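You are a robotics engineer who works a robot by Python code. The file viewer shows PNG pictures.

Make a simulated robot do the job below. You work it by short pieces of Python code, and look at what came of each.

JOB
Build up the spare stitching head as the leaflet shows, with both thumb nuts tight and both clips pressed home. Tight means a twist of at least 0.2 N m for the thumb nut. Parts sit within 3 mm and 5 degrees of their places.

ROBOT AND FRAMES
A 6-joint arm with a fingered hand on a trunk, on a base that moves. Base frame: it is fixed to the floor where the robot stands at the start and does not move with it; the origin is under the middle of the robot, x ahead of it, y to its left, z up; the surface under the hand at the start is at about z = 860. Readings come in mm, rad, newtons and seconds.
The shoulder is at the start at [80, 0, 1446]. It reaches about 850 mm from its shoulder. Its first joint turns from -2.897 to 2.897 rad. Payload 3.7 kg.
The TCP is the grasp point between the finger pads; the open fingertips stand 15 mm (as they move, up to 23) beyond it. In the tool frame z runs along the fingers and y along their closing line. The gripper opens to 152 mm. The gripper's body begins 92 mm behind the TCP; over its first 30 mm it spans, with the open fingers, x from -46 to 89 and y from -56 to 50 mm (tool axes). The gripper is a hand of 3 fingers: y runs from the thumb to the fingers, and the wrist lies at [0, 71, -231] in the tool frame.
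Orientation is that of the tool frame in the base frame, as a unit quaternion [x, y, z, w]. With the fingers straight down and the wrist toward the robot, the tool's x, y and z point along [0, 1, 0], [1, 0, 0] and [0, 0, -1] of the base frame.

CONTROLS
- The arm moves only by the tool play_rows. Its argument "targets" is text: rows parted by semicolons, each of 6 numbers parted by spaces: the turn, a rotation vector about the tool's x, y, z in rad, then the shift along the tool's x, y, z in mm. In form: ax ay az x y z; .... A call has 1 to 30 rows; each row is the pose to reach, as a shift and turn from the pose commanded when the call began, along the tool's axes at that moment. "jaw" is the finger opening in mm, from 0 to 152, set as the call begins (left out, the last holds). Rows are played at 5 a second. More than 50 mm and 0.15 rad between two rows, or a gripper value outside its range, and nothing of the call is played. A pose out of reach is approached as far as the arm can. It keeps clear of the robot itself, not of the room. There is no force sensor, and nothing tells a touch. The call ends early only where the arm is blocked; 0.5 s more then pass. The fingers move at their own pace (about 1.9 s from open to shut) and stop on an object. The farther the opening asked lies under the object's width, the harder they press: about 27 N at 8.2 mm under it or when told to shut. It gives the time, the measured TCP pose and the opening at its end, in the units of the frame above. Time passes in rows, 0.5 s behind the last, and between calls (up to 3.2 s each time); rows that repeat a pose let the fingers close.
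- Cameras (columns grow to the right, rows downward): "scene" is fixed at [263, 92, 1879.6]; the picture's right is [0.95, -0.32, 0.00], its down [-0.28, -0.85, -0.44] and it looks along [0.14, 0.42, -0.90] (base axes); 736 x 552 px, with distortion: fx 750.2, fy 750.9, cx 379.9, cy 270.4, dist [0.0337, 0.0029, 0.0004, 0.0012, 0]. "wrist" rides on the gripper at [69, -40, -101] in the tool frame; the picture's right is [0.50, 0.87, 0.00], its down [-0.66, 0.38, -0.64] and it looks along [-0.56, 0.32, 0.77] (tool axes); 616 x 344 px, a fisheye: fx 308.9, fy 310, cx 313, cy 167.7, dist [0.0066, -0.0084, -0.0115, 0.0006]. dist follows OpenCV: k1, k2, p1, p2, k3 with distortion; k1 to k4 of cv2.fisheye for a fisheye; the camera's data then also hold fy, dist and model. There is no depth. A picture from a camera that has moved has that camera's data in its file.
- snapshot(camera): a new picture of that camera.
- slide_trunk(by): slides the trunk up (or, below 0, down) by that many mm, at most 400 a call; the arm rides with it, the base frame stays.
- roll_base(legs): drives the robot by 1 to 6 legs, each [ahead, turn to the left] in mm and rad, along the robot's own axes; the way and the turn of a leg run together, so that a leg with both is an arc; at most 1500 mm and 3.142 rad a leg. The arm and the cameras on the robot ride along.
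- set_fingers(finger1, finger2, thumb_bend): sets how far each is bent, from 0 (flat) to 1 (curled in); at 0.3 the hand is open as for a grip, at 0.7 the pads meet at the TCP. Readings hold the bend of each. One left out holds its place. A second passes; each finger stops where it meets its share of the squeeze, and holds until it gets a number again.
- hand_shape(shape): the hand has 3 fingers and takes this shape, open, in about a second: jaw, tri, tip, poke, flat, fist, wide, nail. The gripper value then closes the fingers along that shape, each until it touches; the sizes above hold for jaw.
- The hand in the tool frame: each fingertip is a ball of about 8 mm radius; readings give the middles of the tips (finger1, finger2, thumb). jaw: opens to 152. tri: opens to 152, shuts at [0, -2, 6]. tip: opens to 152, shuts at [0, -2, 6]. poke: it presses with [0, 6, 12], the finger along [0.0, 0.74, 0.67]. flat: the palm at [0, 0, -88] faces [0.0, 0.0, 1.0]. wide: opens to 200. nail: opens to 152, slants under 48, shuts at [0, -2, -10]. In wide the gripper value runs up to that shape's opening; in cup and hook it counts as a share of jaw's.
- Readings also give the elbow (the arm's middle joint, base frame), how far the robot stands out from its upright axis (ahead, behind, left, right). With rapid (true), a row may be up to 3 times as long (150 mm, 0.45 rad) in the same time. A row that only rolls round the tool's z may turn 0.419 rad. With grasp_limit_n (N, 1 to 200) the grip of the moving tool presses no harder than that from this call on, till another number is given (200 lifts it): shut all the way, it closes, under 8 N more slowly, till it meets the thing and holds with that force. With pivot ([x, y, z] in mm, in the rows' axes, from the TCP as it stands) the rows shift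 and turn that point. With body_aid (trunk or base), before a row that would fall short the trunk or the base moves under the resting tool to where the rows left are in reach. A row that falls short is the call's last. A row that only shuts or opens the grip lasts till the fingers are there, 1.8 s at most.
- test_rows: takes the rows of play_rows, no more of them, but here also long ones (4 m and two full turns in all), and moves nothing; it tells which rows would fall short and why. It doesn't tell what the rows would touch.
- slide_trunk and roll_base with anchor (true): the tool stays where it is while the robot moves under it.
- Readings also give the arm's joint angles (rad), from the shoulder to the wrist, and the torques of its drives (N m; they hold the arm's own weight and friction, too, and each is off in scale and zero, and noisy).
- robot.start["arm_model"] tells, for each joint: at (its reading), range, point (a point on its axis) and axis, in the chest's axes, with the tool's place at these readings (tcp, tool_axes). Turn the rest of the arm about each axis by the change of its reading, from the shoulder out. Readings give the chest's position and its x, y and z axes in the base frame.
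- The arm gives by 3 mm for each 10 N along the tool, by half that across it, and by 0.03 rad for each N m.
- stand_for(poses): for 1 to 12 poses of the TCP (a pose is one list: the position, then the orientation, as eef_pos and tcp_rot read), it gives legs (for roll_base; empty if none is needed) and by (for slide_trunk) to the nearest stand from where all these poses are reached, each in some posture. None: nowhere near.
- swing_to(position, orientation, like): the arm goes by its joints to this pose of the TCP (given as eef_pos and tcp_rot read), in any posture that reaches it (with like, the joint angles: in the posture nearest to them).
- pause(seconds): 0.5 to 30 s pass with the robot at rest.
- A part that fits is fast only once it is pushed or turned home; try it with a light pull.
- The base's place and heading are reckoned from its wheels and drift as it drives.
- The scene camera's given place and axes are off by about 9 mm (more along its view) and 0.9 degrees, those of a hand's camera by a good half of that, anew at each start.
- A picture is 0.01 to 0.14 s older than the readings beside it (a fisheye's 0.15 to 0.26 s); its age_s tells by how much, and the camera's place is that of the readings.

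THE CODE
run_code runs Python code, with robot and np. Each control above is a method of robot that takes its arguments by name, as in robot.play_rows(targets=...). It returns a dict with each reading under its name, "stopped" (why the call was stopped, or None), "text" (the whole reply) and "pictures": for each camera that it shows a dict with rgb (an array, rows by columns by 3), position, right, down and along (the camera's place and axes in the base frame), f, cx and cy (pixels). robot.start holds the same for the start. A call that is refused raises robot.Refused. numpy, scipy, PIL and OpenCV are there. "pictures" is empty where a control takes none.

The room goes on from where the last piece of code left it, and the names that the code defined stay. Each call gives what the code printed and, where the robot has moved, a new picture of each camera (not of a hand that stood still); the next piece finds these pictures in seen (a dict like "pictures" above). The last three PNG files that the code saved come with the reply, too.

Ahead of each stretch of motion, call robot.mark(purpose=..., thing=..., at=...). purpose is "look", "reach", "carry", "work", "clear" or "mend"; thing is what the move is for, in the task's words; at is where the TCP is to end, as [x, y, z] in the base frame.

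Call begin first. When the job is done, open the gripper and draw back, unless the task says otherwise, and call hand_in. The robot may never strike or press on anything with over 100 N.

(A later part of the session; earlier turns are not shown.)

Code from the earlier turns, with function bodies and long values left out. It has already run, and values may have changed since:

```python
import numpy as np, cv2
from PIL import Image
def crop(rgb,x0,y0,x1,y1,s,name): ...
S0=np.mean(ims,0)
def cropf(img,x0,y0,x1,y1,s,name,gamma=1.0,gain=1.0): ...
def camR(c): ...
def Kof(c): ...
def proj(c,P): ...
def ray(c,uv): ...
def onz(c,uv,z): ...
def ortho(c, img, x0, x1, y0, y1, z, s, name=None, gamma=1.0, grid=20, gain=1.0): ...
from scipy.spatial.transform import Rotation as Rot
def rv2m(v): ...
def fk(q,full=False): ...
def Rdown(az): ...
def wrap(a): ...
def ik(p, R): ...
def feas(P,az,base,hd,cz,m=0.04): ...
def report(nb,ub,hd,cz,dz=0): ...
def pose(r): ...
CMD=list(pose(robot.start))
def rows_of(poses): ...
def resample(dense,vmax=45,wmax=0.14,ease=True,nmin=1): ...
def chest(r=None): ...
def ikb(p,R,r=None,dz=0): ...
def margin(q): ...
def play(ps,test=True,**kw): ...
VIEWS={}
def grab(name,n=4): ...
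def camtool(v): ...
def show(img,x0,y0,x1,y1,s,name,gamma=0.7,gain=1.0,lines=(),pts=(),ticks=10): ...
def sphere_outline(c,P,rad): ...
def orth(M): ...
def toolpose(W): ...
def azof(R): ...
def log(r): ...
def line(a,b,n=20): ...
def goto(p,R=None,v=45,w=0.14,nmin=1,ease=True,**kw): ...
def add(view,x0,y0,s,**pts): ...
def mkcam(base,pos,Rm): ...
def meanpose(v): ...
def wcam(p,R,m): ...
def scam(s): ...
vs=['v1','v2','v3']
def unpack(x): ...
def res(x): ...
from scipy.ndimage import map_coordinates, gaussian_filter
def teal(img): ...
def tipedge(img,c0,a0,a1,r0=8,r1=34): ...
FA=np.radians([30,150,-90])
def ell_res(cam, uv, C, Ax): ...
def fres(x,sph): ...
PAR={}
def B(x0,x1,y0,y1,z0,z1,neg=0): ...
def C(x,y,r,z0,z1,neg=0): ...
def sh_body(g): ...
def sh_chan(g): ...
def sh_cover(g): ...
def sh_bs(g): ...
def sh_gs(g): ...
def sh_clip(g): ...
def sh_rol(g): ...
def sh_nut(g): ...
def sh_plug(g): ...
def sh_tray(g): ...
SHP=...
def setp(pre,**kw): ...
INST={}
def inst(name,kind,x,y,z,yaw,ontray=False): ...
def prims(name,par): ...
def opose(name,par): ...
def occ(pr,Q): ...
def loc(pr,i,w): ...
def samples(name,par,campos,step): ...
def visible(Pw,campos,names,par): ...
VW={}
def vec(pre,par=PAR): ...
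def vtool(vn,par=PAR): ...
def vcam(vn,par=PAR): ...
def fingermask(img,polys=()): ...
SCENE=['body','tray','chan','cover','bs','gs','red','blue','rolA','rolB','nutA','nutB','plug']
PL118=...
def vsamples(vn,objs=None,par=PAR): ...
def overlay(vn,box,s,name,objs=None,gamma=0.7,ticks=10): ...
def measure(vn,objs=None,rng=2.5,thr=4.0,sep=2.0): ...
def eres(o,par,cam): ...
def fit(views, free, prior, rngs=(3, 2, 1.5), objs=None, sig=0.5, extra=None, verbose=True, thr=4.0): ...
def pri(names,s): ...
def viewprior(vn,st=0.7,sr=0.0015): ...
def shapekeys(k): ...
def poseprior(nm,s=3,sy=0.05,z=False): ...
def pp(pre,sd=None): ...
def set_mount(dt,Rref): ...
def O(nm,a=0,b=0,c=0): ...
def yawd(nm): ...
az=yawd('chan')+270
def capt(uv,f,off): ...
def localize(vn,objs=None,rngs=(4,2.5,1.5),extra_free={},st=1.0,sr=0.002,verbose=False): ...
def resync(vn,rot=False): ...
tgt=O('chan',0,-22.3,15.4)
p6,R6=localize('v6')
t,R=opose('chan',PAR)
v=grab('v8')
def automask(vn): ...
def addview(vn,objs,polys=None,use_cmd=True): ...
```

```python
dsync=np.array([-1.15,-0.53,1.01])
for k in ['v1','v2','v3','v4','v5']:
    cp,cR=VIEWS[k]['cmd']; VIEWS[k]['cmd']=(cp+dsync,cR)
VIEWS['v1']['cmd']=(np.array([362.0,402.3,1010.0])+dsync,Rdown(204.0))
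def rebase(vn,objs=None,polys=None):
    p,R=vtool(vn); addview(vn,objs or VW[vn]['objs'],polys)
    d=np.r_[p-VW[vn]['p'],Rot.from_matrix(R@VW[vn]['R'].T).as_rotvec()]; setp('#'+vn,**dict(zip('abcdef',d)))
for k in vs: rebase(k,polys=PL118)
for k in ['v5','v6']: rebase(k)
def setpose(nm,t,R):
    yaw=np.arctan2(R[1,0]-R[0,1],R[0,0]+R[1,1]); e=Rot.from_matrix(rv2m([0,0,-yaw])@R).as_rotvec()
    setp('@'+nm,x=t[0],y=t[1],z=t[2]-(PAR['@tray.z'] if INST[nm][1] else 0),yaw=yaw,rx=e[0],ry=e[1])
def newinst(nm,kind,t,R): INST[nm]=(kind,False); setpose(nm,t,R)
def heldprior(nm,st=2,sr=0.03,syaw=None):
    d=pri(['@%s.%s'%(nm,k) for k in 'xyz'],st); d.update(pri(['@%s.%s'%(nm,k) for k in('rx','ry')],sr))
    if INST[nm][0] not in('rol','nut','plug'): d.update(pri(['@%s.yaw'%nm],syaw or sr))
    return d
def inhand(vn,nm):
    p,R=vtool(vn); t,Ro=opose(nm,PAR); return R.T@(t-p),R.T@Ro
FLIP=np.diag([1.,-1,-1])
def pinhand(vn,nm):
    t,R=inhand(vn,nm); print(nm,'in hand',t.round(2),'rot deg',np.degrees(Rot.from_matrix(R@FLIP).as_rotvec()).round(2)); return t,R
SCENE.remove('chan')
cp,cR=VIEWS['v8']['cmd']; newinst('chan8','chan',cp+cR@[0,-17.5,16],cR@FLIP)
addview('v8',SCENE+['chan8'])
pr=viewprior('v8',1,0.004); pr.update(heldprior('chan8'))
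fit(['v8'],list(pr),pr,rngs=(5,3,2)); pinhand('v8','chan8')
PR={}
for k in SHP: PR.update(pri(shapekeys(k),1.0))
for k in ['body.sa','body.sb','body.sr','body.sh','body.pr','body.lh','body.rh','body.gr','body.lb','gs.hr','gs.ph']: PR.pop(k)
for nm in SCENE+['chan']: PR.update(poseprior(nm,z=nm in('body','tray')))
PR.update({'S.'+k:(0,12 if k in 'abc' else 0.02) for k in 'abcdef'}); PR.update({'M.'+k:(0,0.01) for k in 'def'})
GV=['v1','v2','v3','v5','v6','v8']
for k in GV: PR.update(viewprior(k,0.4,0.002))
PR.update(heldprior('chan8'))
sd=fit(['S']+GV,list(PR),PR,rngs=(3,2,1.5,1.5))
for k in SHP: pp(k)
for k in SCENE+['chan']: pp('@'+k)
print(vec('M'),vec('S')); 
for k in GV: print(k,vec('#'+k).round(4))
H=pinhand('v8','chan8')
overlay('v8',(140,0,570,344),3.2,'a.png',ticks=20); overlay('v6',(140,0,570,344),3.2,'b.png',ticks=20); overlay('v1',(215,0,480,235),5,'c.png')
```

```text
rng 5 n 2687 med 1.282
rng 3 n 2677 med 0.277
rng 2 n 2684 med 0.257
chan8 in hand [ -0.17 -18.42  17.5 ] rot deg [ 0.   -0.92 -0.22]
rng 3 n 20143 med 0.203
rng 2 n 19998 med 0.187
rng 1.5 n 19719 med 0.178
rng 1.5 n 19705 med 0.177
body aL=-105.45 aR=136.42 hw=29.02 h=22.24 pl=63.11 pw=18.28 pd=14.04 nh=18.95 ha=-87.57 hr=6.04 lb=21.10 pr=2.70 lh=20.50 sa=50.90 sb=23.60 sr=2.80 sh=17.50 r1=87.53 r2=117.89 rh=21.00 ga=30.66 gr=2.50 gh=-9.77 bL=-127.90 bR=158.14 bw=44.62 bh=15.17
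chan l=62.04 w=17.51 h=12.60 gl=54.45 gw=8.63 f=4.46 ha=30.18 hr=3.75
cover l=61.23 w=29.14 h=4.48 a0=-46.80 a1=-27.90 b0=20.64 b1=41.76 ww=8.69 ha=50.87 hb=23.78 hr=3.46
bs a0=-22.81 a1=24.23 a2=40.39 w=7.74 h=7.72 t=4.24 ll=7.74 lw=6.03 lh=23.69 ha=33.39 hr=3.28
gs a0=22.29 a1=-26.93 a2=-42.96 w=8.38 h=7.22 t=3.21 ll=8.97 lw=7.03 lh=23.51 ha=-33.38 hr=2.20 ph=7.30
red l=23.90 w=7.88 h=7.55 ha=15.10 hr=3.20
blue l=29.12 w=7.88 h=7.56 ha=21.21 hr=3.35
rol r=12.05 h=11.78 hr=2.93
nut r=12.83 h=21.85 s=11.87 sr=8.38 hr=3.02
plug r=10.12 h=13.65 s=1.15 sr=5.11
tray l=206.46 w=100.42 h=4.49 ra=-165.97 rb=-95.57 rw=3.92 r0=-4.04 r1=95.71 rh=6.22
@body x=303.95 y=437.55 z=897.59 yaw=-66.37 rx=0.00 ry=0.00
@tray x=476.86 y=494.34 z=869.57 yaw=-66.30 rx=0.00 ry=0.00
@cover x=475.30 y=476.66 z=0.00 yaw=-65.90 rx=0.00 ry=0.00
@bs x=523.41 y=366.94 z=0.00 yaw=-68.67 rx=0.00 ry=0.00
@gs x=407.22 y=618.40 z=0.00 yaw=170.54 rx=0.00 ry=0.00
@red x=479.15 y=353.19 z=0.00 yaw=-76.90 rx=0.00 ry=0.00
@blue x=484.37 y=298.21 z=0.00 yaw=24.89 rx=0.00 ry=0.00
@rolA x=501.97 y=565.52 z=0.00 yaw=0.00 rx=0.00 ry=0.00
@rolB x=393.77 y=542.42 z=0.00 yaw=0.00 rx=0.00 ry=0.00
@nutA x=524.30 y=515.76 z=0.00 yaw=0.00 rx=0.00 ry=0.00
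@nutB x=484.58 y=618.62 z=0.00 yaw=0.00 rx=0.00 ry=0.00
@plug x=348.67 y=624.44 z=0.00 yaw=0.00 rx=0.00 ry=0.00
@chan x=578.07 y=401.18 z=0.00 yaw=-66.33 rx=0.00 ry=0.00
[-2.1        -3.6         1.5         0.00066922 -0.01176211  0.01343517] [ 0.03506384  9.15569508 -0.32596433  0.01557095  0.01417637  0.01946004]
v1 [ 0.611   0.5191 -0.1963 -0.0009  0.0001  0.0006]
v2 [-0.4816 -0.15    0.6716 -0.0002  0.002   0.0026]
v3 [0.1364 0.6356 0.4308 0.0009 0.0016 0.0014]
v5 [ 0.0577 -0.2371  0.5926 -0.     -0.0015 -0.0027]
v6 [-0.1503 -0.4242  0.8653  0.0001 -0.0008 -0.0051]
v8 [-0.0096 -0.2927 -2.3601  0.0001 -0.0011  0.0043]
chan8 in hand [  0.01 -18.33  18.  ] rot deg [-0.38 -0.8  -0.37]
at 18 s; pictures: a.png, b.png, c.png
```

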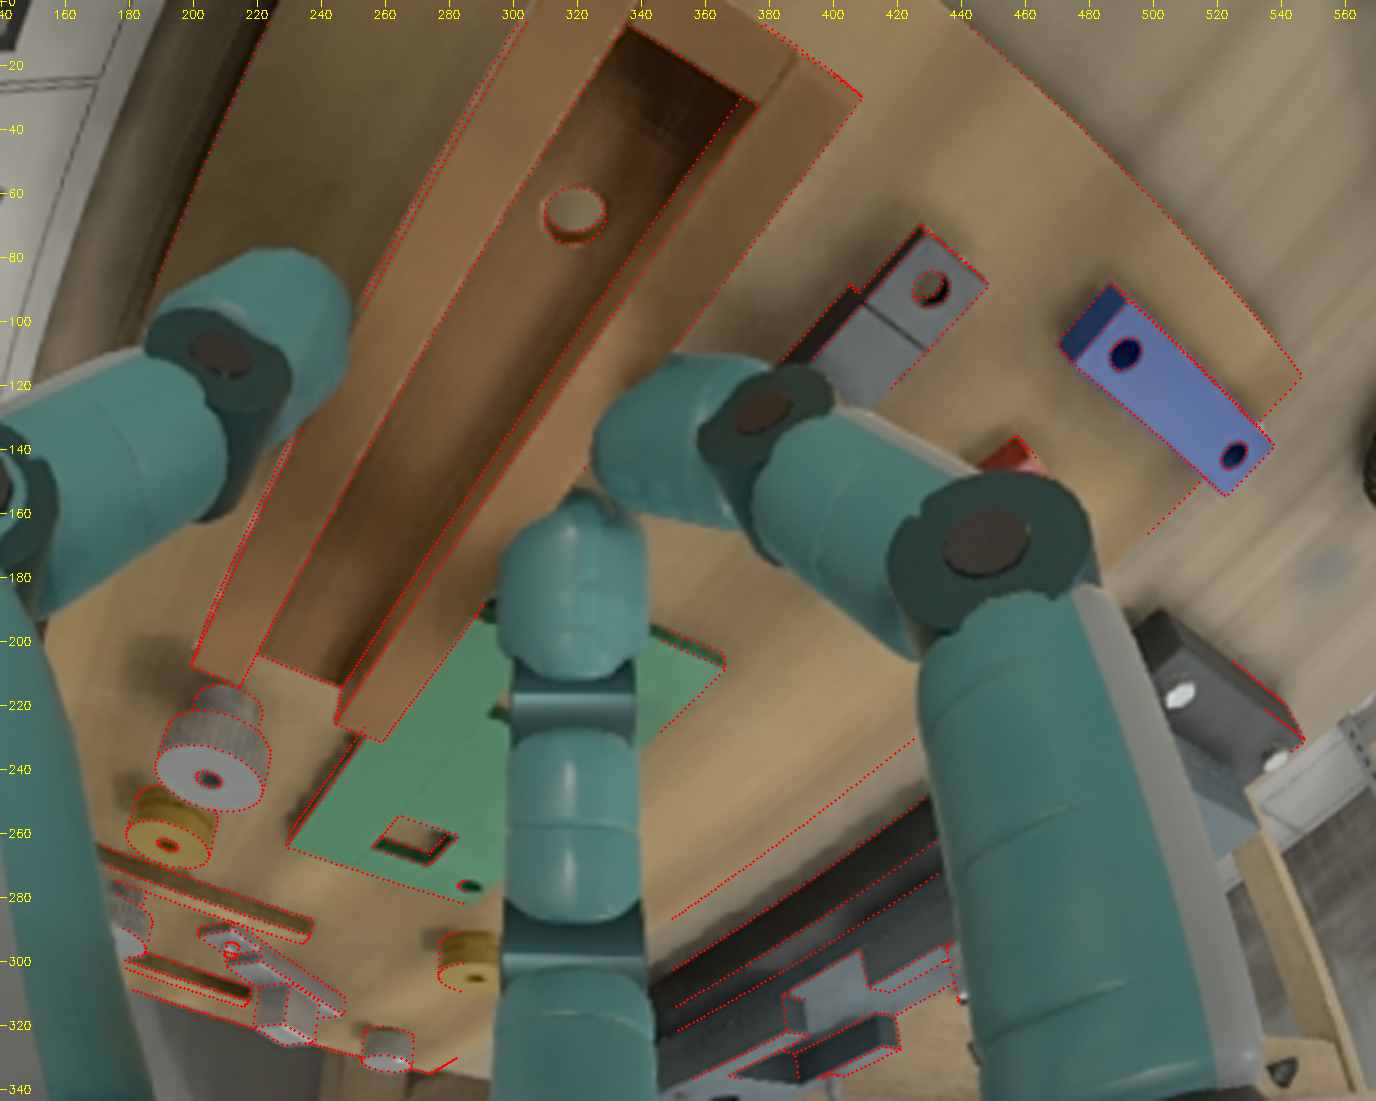

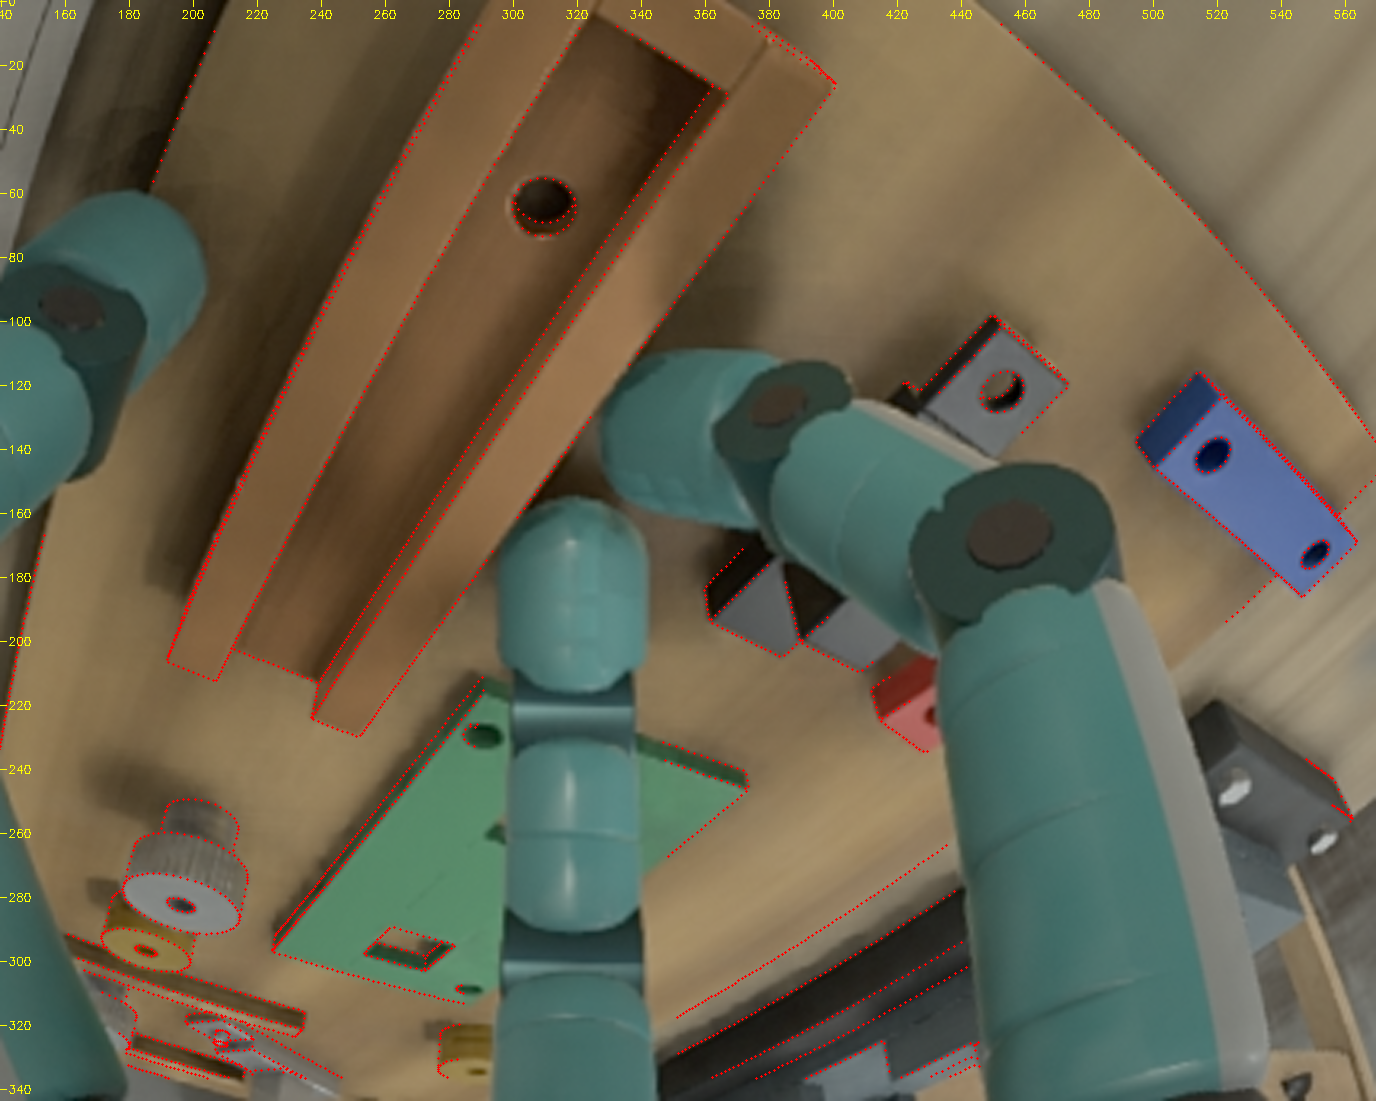

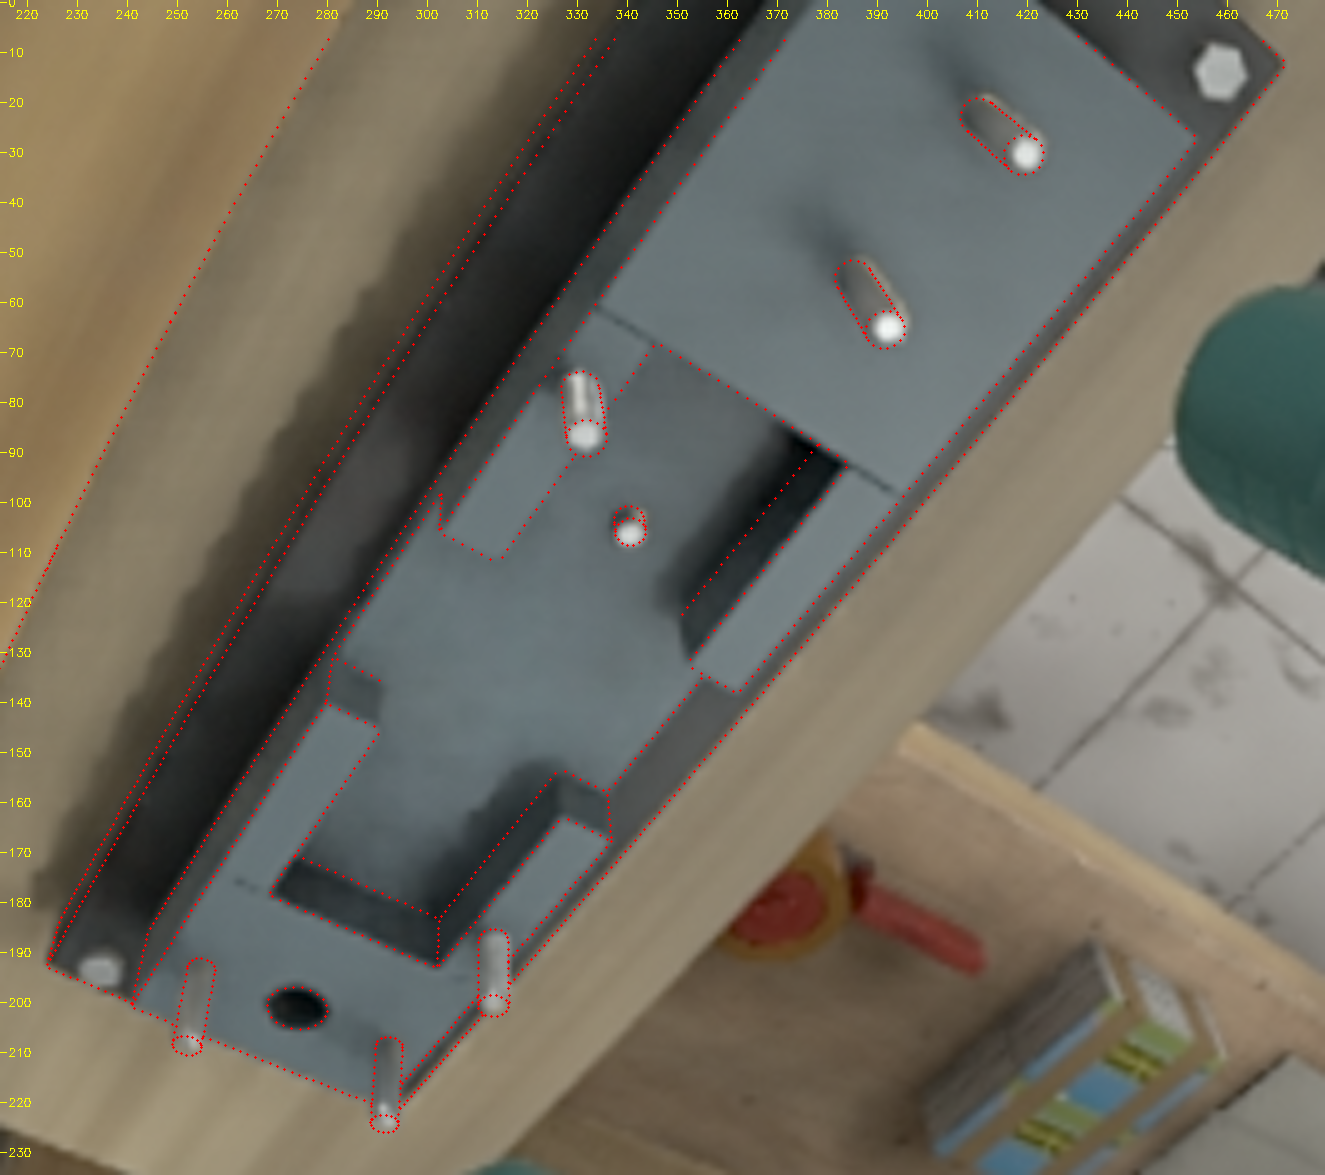

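```python
def dense_path(pts,Rs,rad=25,n=12):
    # pts: via points; Rs: orientation at each via point; corners rounded
    pts=[np.array(p,float) for p in pts]; out=[]; L=[np.linalg.norm(b-a) for a,b in zip(pts[:-1],pts[1:])]
    def Rat(i,f): return Rs[i]@rv2m(Rot.from_matrix(Rs[i].T@Rs[i+1]).as_rotvec()*f)
    rr=[0]+[min(rad,L[i]*(0.5 if i>0 else 0.6),L[i+1]*(0.5 if i<len(L)-2 else 0.6)) for i in range(len(L)-1)]+[0]
    for i in range(len(L)):
        f0=rr[i]/max(L[i],1e-9); f1=1-rr[i+1]/max(L[i],1e-9)
        for f in np.linspace(f0,f1,3*n): out.append((pts[i]+(pts[i+1]-pts[i])*f,Rat(i,f)))
        if i<len(L)-1:
            g=rr[i+1]/max(L[i+1],1e-9); a=pts[i]+(pts[i+1]-pts[i])*f1; b=pts[i+1]+(pts[i+2]-pts[i+1])*g; Ra=Rat(i,f1); rv=Rot.from_matrix(Ra.T@Rat(i+1,g)).as_rotvec()
            for t in np.linspace(0,1,n)[1:-1]: out.append(((1-t)**2*a+2*t*(1-t)*pts[i+1]+t*t*b,Ra@rv2m(rv*t)))
    return out
def timed(dense,vmax=42,wmax=0.14,v0=10,v1=3,acc=10,settle=0):
    k=vmax/wmax; s=[0]
    for a,b in zip(dense[:-1],dense[1:]): s.append(s[-1]+max(np.linalg.norm(b[0]-a[0]),k*Rot.from_matrix(a[1].T@b[1]).magnitude(),1e-9))
    s=np.array(s); L=s[-1]
    for n in range(1,400):
        i=np.arange(n); w=np.minimum(np.minimum(v0+acc*i,v1+0.7*acc*(n-1-i)),vmax).astype(float)
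        if w.sum()>=L: break
    out=[]
    for x in np.cumsum(w)/w.sum()*L:
        i=min(max(np.searchsorted(s,x-1e-9),1),len(s)-1); f=np.clip((x-s[i-1])/(s[i]-s[i-1]),0,1); a,b=dense[i-1],dense[i]
        out.append((a[0]+(b[0]-a[0])*f,a[1]@rv2m(Rot.from_matrix(a[1].T@b[1]).as_rotvec()*f)))
    out[-1]=dense[-1]
    return out+[dense[-1]]*settle
def via(pts,Rs=None,rad=25,vmax=42,v0=10,v1=3,acc=10,settle=0,wmax=0.14,dry=False,**kw):
    if Rs is None: Rs=[CMD[1]]*len(pts)
    Rs=[Rdown(R) if np.isscalar(R) else R for R in Rs]
    ps=timed(dense_path([CMD[0]]+list(pts),[CMD[1]]+Rs,rad),vmax,wmax,v0,v1,acc,settle)
    if dry: return ps
    return play(ps,**kw)
def tool_for(H,t,R):
    # tool pose that brings the held part (pose H in the tool) to t,R
    Rt=R@H[1].T; return t-Rt@H[0],Rt
RB=opose('body',PAR)[1]
pT,RT=tool_for(H,O('body',0,0,9),RB); print(pT,azof(RT),ikb(pT,RT))
z=np.array([0,0,1.])
mid=CMD[0]+(pT-CMD[0])*0.45; mid[2]=pT[2]+26
r=via([mid,pT+26*z,pT],[CMD[1],RT,RT],rad=14,vmax=35,acc=8,v0=8); v=grab('v9')
def look(vn,held=None,kind=None,H=None,box=(140,0,570,344),s=3.2,objs=None,rngs=(5,3,2,1.5),st=1.5,sr=0.005,hst=1.0,hsr=0.015,extra={},png='a.png',bias=np.zeros(3)):
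    addview(vn,SCENE+([held] if held else [])); pr=viewprior(vn,st,sr)
    for k,x in zip('abc',bias): PAR['#%s.%s'%(vn,k)]=x; pr['#%s.%s'%(vn,k)]=(x,st)
    if held:
        p,R=vtool(vn); newinst(held,kind,p+R@H[0],R@H[1])
    pr.update(extra)
    fit([vn],list(pr),pr,rngs=rngs,objs=objs or SCENE,verbose=False)
    if held:
        p,R=vtool(vn); setpose(held,p+R@H[0],R@H[1]); hp=heldprior(held,hst,hsr)
        sd=fit([vn],list(hp),hp,rngs=rngs[1:],objs=[held],verbose=False)
    p,R=vtool(vn); print(vn,'tcp',p.round(2),'az %.2f'%azof(R),'seen-cmd',vec('#'+vn).round(4))
    if png: overlay(vn,box,s,png,ticks=20)
    if held: return pinhand(vn,held)
def rel(nm,ref='body'):
    t,R=opose(nm,PAR); tb,Rb=opose(ref,PAR); d=Rb.T@(t-tb); e=np.degrees(Rot.from_matrix(Rb.T@R).as_rotvec()); print(nm,'in',ref,d.round(2),'deg',e.round(2)); return d,e
H9=look('v9','chan9','chan',H); rel('chan9')
```

```text
[286.90103727 430.50041515 924.46565016] -156.7393570410808 [-0.32284918  0.05655306  1.83586857 -0.48919562 -1.37809265 -2.40483746]
t 20.6 stop None cam-tcp [287.17 432.57 923.5 ] az -156.78 err [ 0.27  2.07 -0.96] rot [ 0.0029  0.0012 -0.0007] read [286.8, 431.2, 924.2] 
 gap 19.1 bend [0.69, 0.69, 0.6] tips [[9.3, 4.9, 5.7], [-8.7, 4.5, 6.2], [0.7, -27.8, 6.0]] 
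 q [-0.316, 0.061, 0.0, 1.824, -0.485, -1.368, -2.405] tq [0.39, 8.76, -0.45, 3.33, -0.25, 0.71, -0.18] chest z 1446.6
v9 tcp [287.33 432.68 922.89] az -157.03 seen-cmd [ 0.4306  2.1772 -1.5761  0.0146  0.0124 -0.0051]
chan9 in hand [ -0.35 -19.24  17.92] rot deg [ 0.92 -2.05  0.12]
chan9 in body [-2.41  2.08  7.4 ] deg [ 0.98  2.3  -0.79]
at 21 s; pictures: scene, wrist, a.png
```

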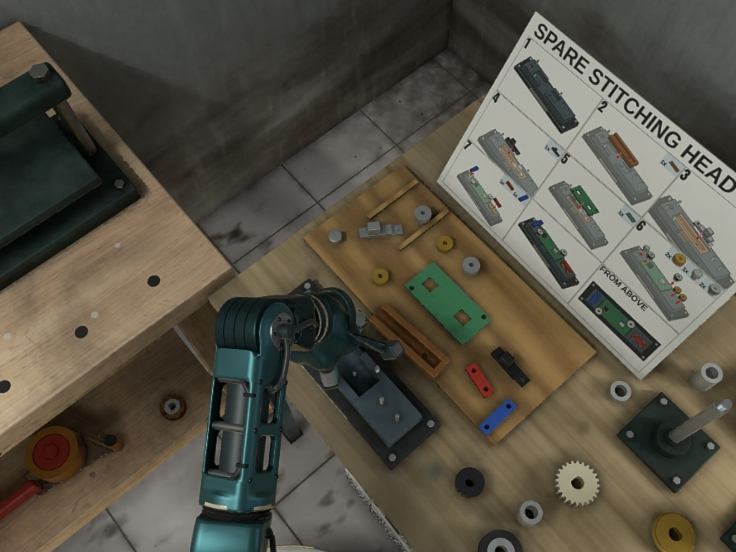

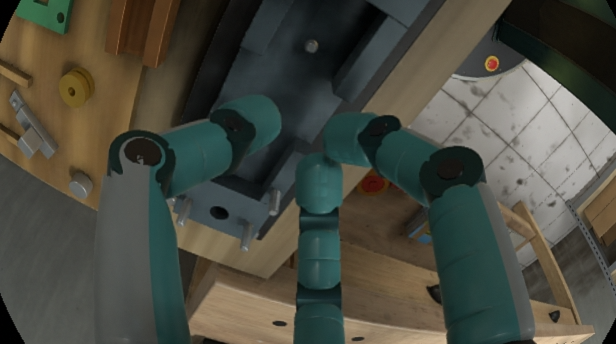

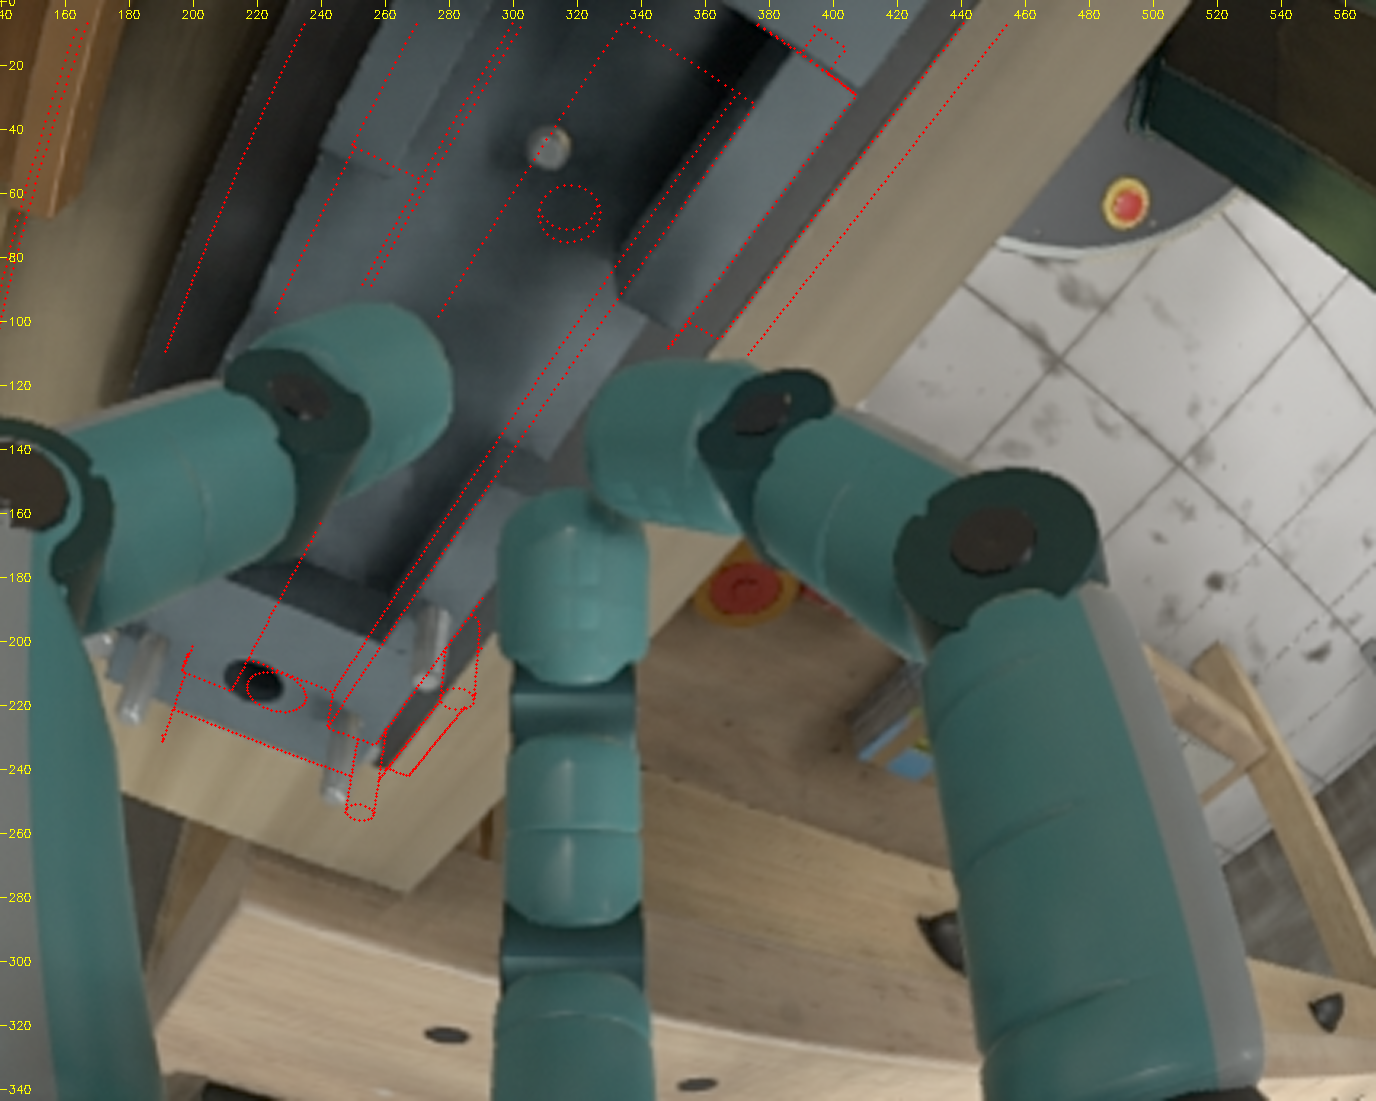

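```python
SV=VIEWS['v9']['scene']['img']
show(SV,330,250,530,450,6,'a.png')
d=np.abs(SV-S0).mean(2); Image.fromarray(np.clip(d*6,0,255).astype(np.uint8)).resize((1472,1104)).save('b.png')
show(VIEWS['v9']['wrist']['img'],0,0,240,220,5,'c.png')
```

```text
at 21 s; pictures: a.png, b.png, c.png
```

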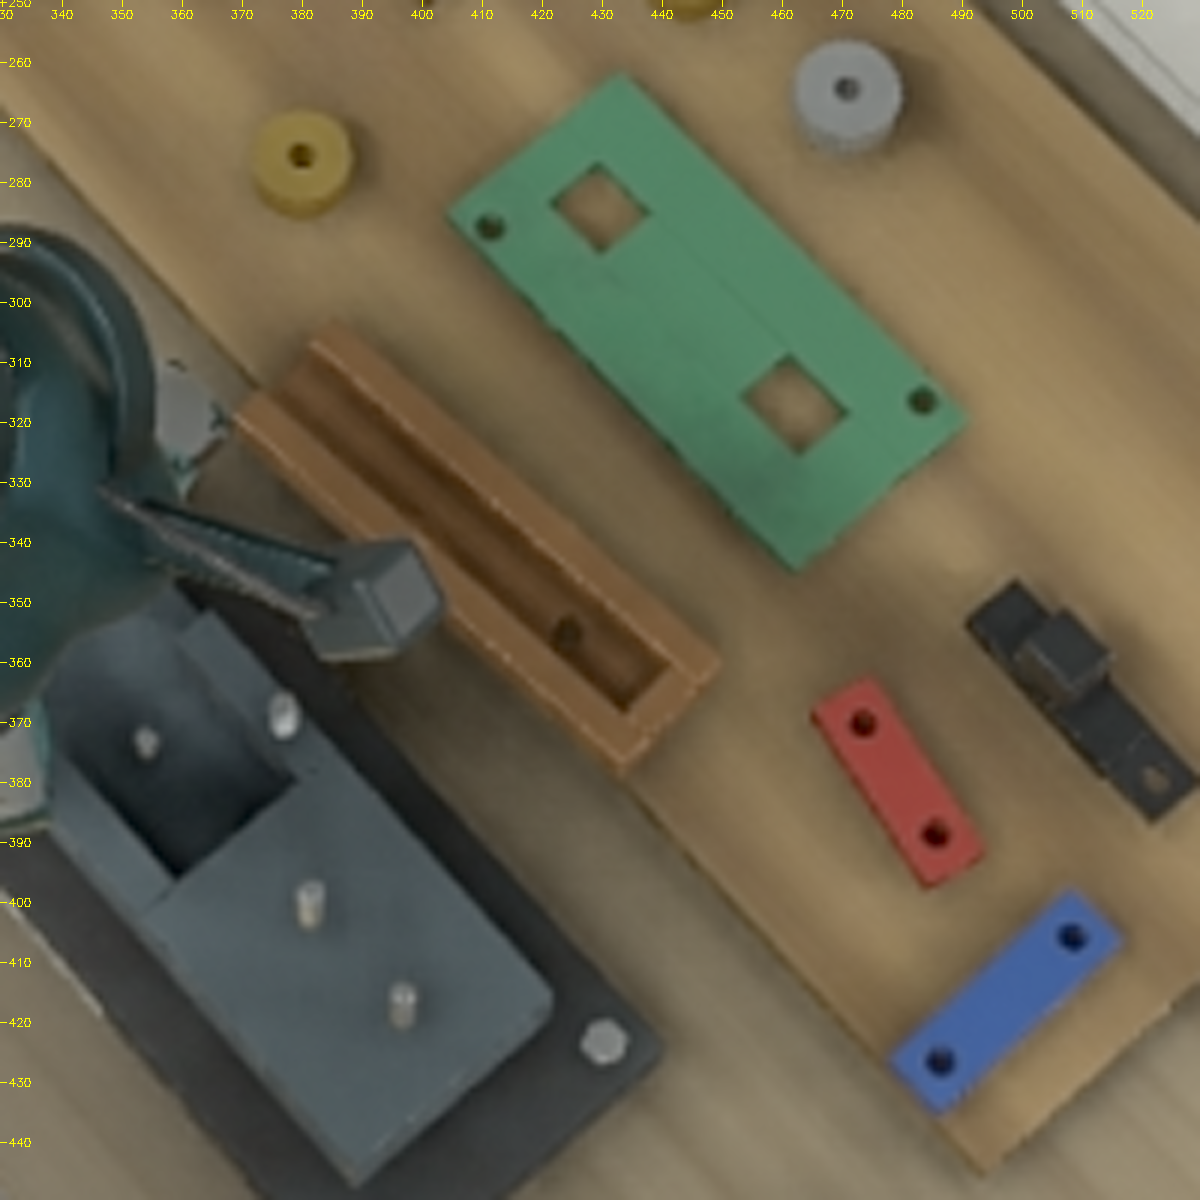

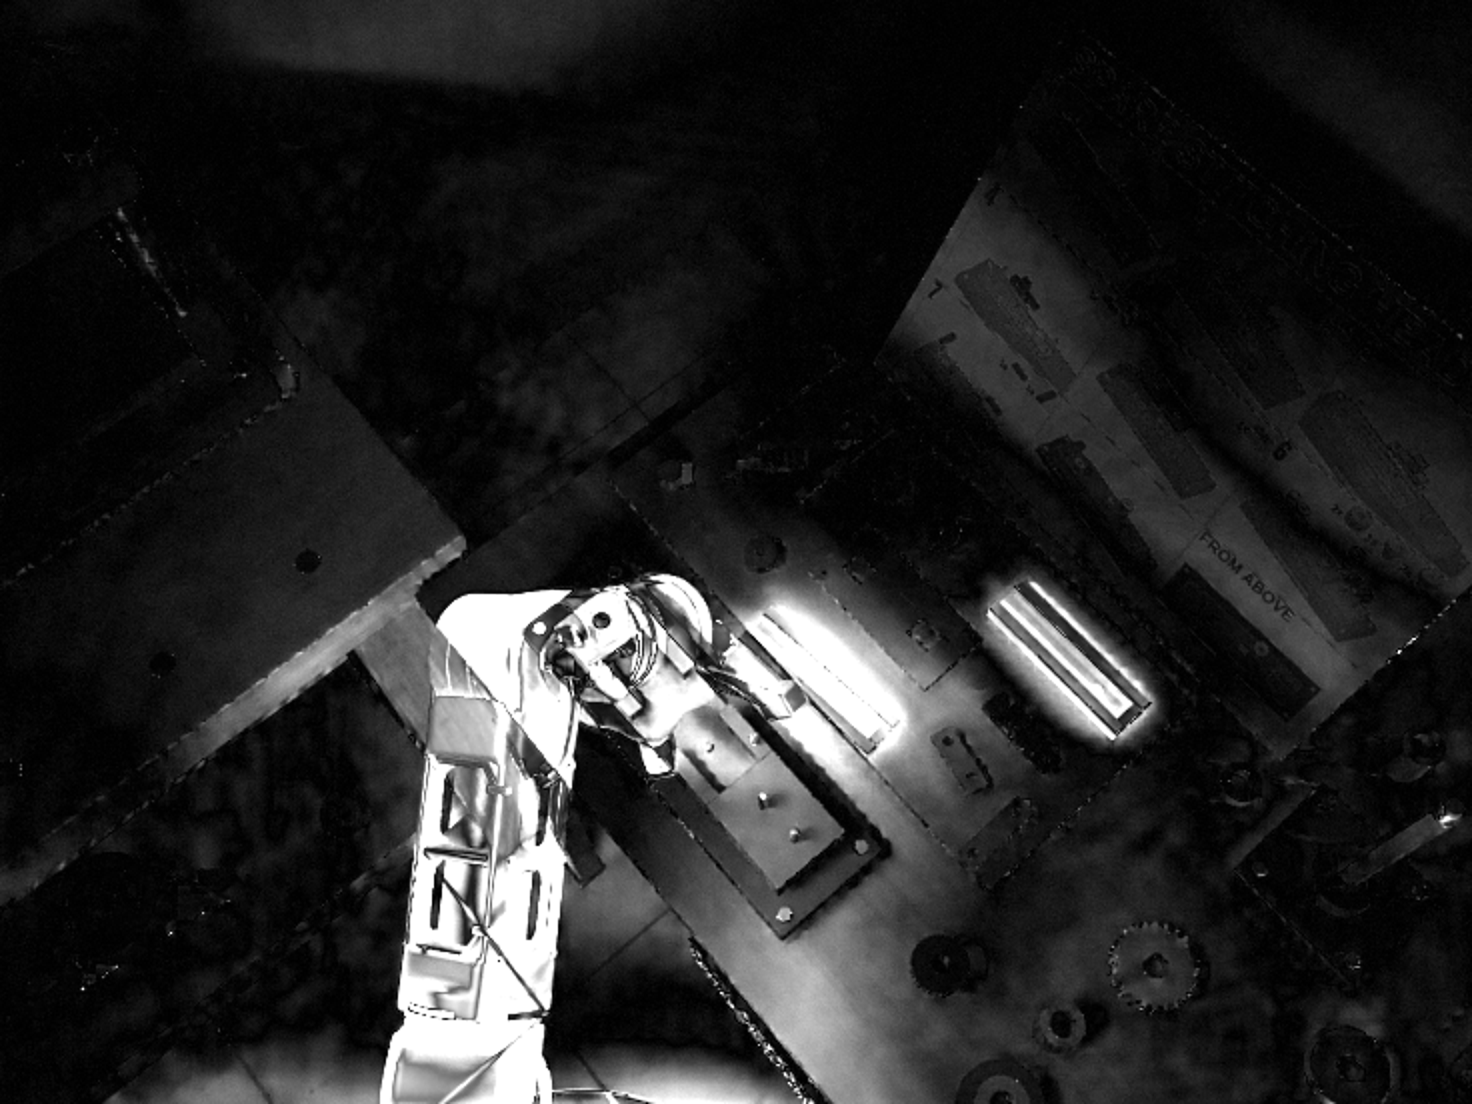

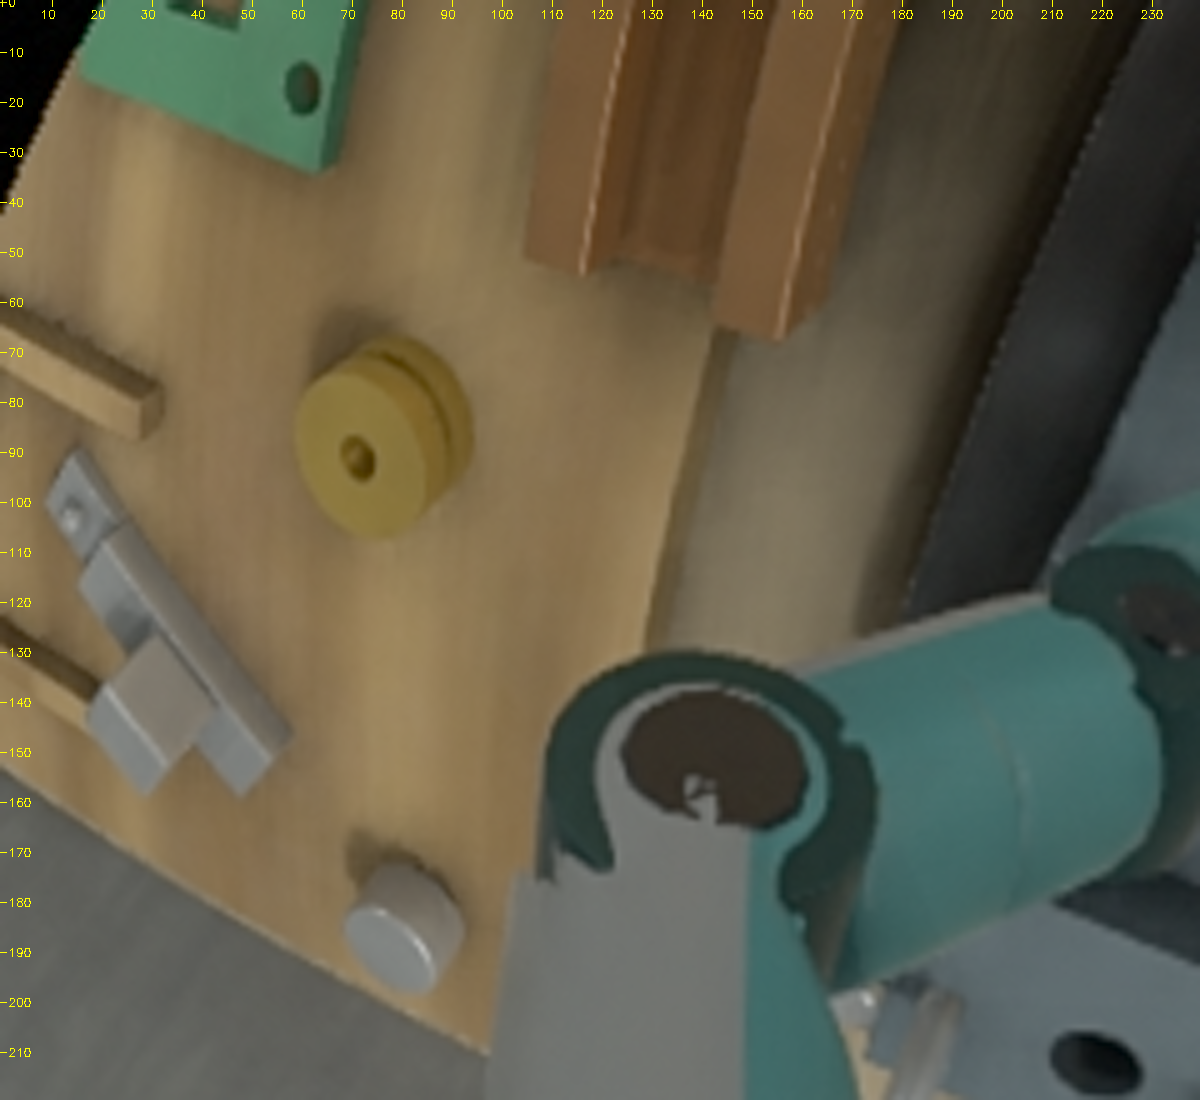

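```python
def gradimg(vn,sg):
    V=VW[vn]; g=gaussian_filter((255*(np.clip(V['img'],0,255)/255)**0.8).astype(np.float32),(sg,sg,0))
    return np.gradient(g,axis=1).astype(np.float32),np.gradient(g,axis=0).astype(np.float32)
def coarse(vn,objs,rng=(5,5,3),step=1.0,move=None,sg=1.2):
    # grid search of a shift of the hand (move=None) or of one part
    import itertools
    S=vsamples(vn,objs); cam=vcam(vn); Pw=[]
    for o in S:
        t,R=opose(o['nm'],PAR); Pw.append(loc(prims(o['nm'],PAR),o['I'],o['W'])@R.T+t)
    Pw=np.vstack(Pw); n=np.vstack([o['n'] for o in S]); k=max(len(Pw)//900,1); Pw=Pw[::k]; n=n[::k]
    gx,gy=gradimg(vn,sg); D=np.array(list(itertools.product(*[np.arange(-a,a+1e-6,step) for a in rng]))); sc=[]
    for i in range(0,len(D),400):
        uv=proj(cam,Pw[None]+(D[i:i+400,None] if move else -D[i:i+400,None])).astype(np.float32)
        g=cv2.remap(gx,uv[...,0],uv[...,1],cv2.INTER_LINEAR)*n[None,:,0:1]+cv2.remap(gy,uv[...,0],uv[...,1],cv2.INTER_LINEAR)*n[None,:,1:2]
        sc.append(np.minimum(np.linalg.norm(g,axis=2),14).mean(1))
    d=D[np.argmax(np.concatenate(sc))]
    for k,x in zip('xyz' if move else 'abc',d): PAR[('@'+move if move else '#'+vn)+'.'+k]+=x
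    return d
def look(vn,held=None,kind=None,H=None,box=(140,0,570,344),s=3.2,objs=None,rngs=(2.5,2,1.5),st=2,sr=0.005,hst=1.0,hsr=0.015,extra={},png='a.png',hrng=(2,2,2),crs=(5,5,3),occl=()):
    addview(vn,SCENE+([held] if held else [])+list(occl)); pr=viewprior(vn,st,sr)
    if held:
        p,R=vtool(vn); newinst(held,kind,p+R@H[0],R@H[1])
    d=coarse(vn,objs or SCENE,crs)
    if held: p,R=vtool(vn); setpose(held,p+R@H[0],R@H[1])
    pr.update(extra)
    fit([vn],list(pr),pr,rngs=rngs,objs=objs or SCENE,verbose=False)
    if held:
        p,R=vtool(vn); setpose(held,p+R@H[0],R@H[1]); hp=heldprior(held,hst,hsr)
        if hrng: coarse(vn,[held],hrng,0.5,held)
        sd=fit([vn],list(hp),hp,rngs=rngs,objs=[held],verbose=False)
    p,R=vtool(vn); print(vn,'tcp',p.round(2),'az %.2f'%azof(R),'seen-cmd',vec('#'+vn).round(4),'coarse',d)
    if png: overlay(vn,box,s,png,ticks=20)
    if held: return pinhand(vn,held)
VW['S9']=dict(kind='S',img=SV,mask=np.zeros(SV.shape[:2],bool),objs=['chanB','tray'])
VW['S9']['mask'][335:365,376:408]=True
cs=onz(vcam('S'),np.array([[338,320],[233,415],[720,663],[625,763]])/6+[330-0.42,250-0.42],PAR['@tray.z']+12.6); print(cs)
dv=cs[2]+cs[3]-cs[0]-cs[1]; inst('chanB','chan',*cs.mean(0)[:2],0,np.arctan2(dv[1],dv[0]),True)
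pr=poseprior('chanB'); fit(['S9'],list(pr),pr,objs=['chanB']); pp('@chanB'); rel('chanB')
SCENE.append('chanB')
look('v9',box=(0,0,520,300),s=2.6)
overlay('S9',(350,290,470,390),8,'b.png')
```

```text
[[389.21903444 497.81106486 882.16610747]
 [358.15197413 481.8688892  882.16610747]
 [448.18895029 389.81729136 882.16610747]
 [419.46656814 373.62468687 882.16610747]]
rng 3 n 286 med 0.406
rng 2 n 286 med 0.376
rng 1.5 n 282 med 0.332
@chanB x=403.69 y=436.48 z=0.00 yaw=-60.86 rx=0.00 ry=0.00
chanB in body [ 40.96  90.95 -28.03] deg [0.   0.   5.51]
v9 tcp [284.73 427.67 927.05] az -156.79 seen-cmd [-2.1667 -2.8282  2.5878  0.0061  0.0013 -0.0009] coarse [-2. -3.  3.]
at 21 s; pictures: a.png, b.png
```

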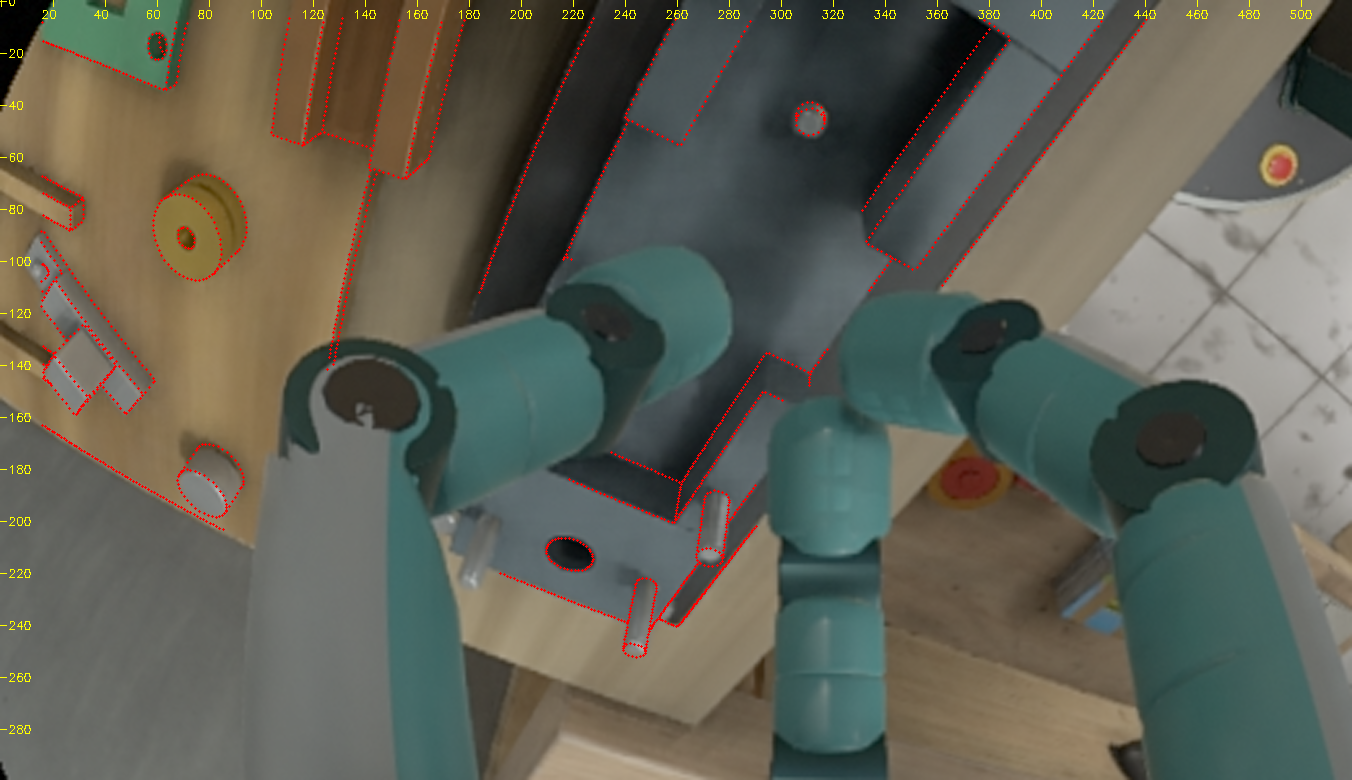

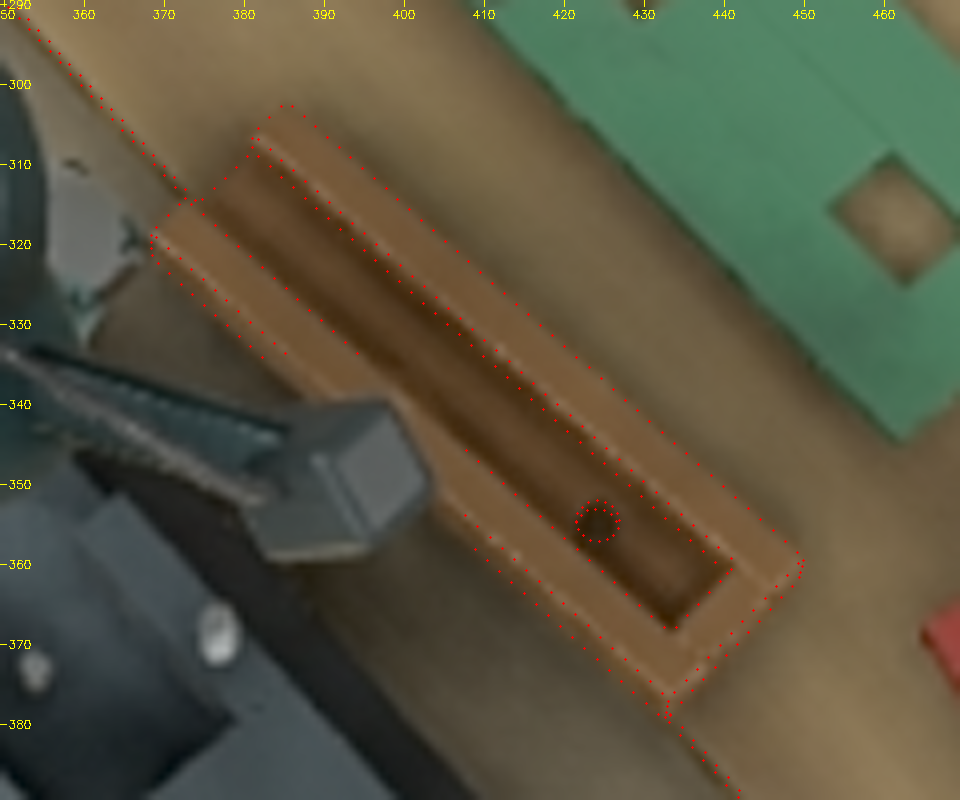

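```python
robot.mark(purpose='mend',thing='copper channel',at=O('chanB',0,-22,14).round().tolist())
r=log(robot.set_fingers(thumb_bend=0.45))
Rg=Rdown(yawd('chanB')+270)@rv2m([np.radians(3.7),0,0])
pg=O('chanB',0,-21.5,14.0); bias=np.array([-1.2,-1.6,1.0])
print(ikb(pg,Rg))
p1=CMD[0]+[0,0,12]; p2=pg-bias; p2[2]=p1[2]
r=via([p1,p2,pg-bias+[0,0,16]],[CMD[1],Rg,Rg],rad=15,vmax=35,settle=1); v=grab('v10')
look('v10',extra=poseprior('chanB',1,0.02)); pinhand('v10','chanB'); pp('@chanB')
```

```text
t 21.6 stop None cam-tcp [287.38 432.54 923.73] az -156.79 err [ 0.48  2.04 -0.74] rot [ 0.0036  0.0012 -0.0009] read [287.0, 431.1, 924.4] 
 gap 46.0 bend [0.69, 0.69, 0.45] tips [[9.3, 4.9, 5.7], [-8.7, 4.5, 6.2], [0.0, -55.5, 6.1]] 
 q [-0.316, 0.061, 0.0, 1.826, -0.485, -1.368, -2.405] tq [-0.31, 9.4, -0.51, 3.12, -0.3, 0.64, -0.17] chest z 1446.6
[-0.04727868  0.13179921  1.56525669 -0.32314185 -0.99918439 -2.66820044]
t 23.4 stop None cam-tcp [386.01 428.79 898.05] az -150.80 err [-0.11  1.18 -0.51] rot [-0.0009 -0.0006  0.001 ] read [386.2, 427.2, 897.7] 
 gap 46.4 bend [0.69, 0.69, 0.45] tips [[9.3, 4.9, 5.7], [-8.7, 4.5, 6.2], [0.0, -55.5, 6.1]] 
 q [-0.049, 0.138, 0.0, 1.609, -0.316, -1.044, -2.686] tq [-0.47, 10.21, -0.41, 3.76, -0.22, 0.89, -0.13] chest z 1446.6
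v10 tcp [384.46 425.44 900.69] az -150.78 seen-cmd [-1.6501 -2.1731  2.1218  0.0035 -0.0026  0.0014] coarse [-2. -2.  2.]
chanB in hand [ -0.05 -20.05  32.57] rot deg [-3.93  0.1   0.08]
@chanB x=403.81 y=436.38 z=0.00 yaw=-60.86 rx=0.00 ry=0.00
at 23 s; pictures: scene, wrist, a.png
```

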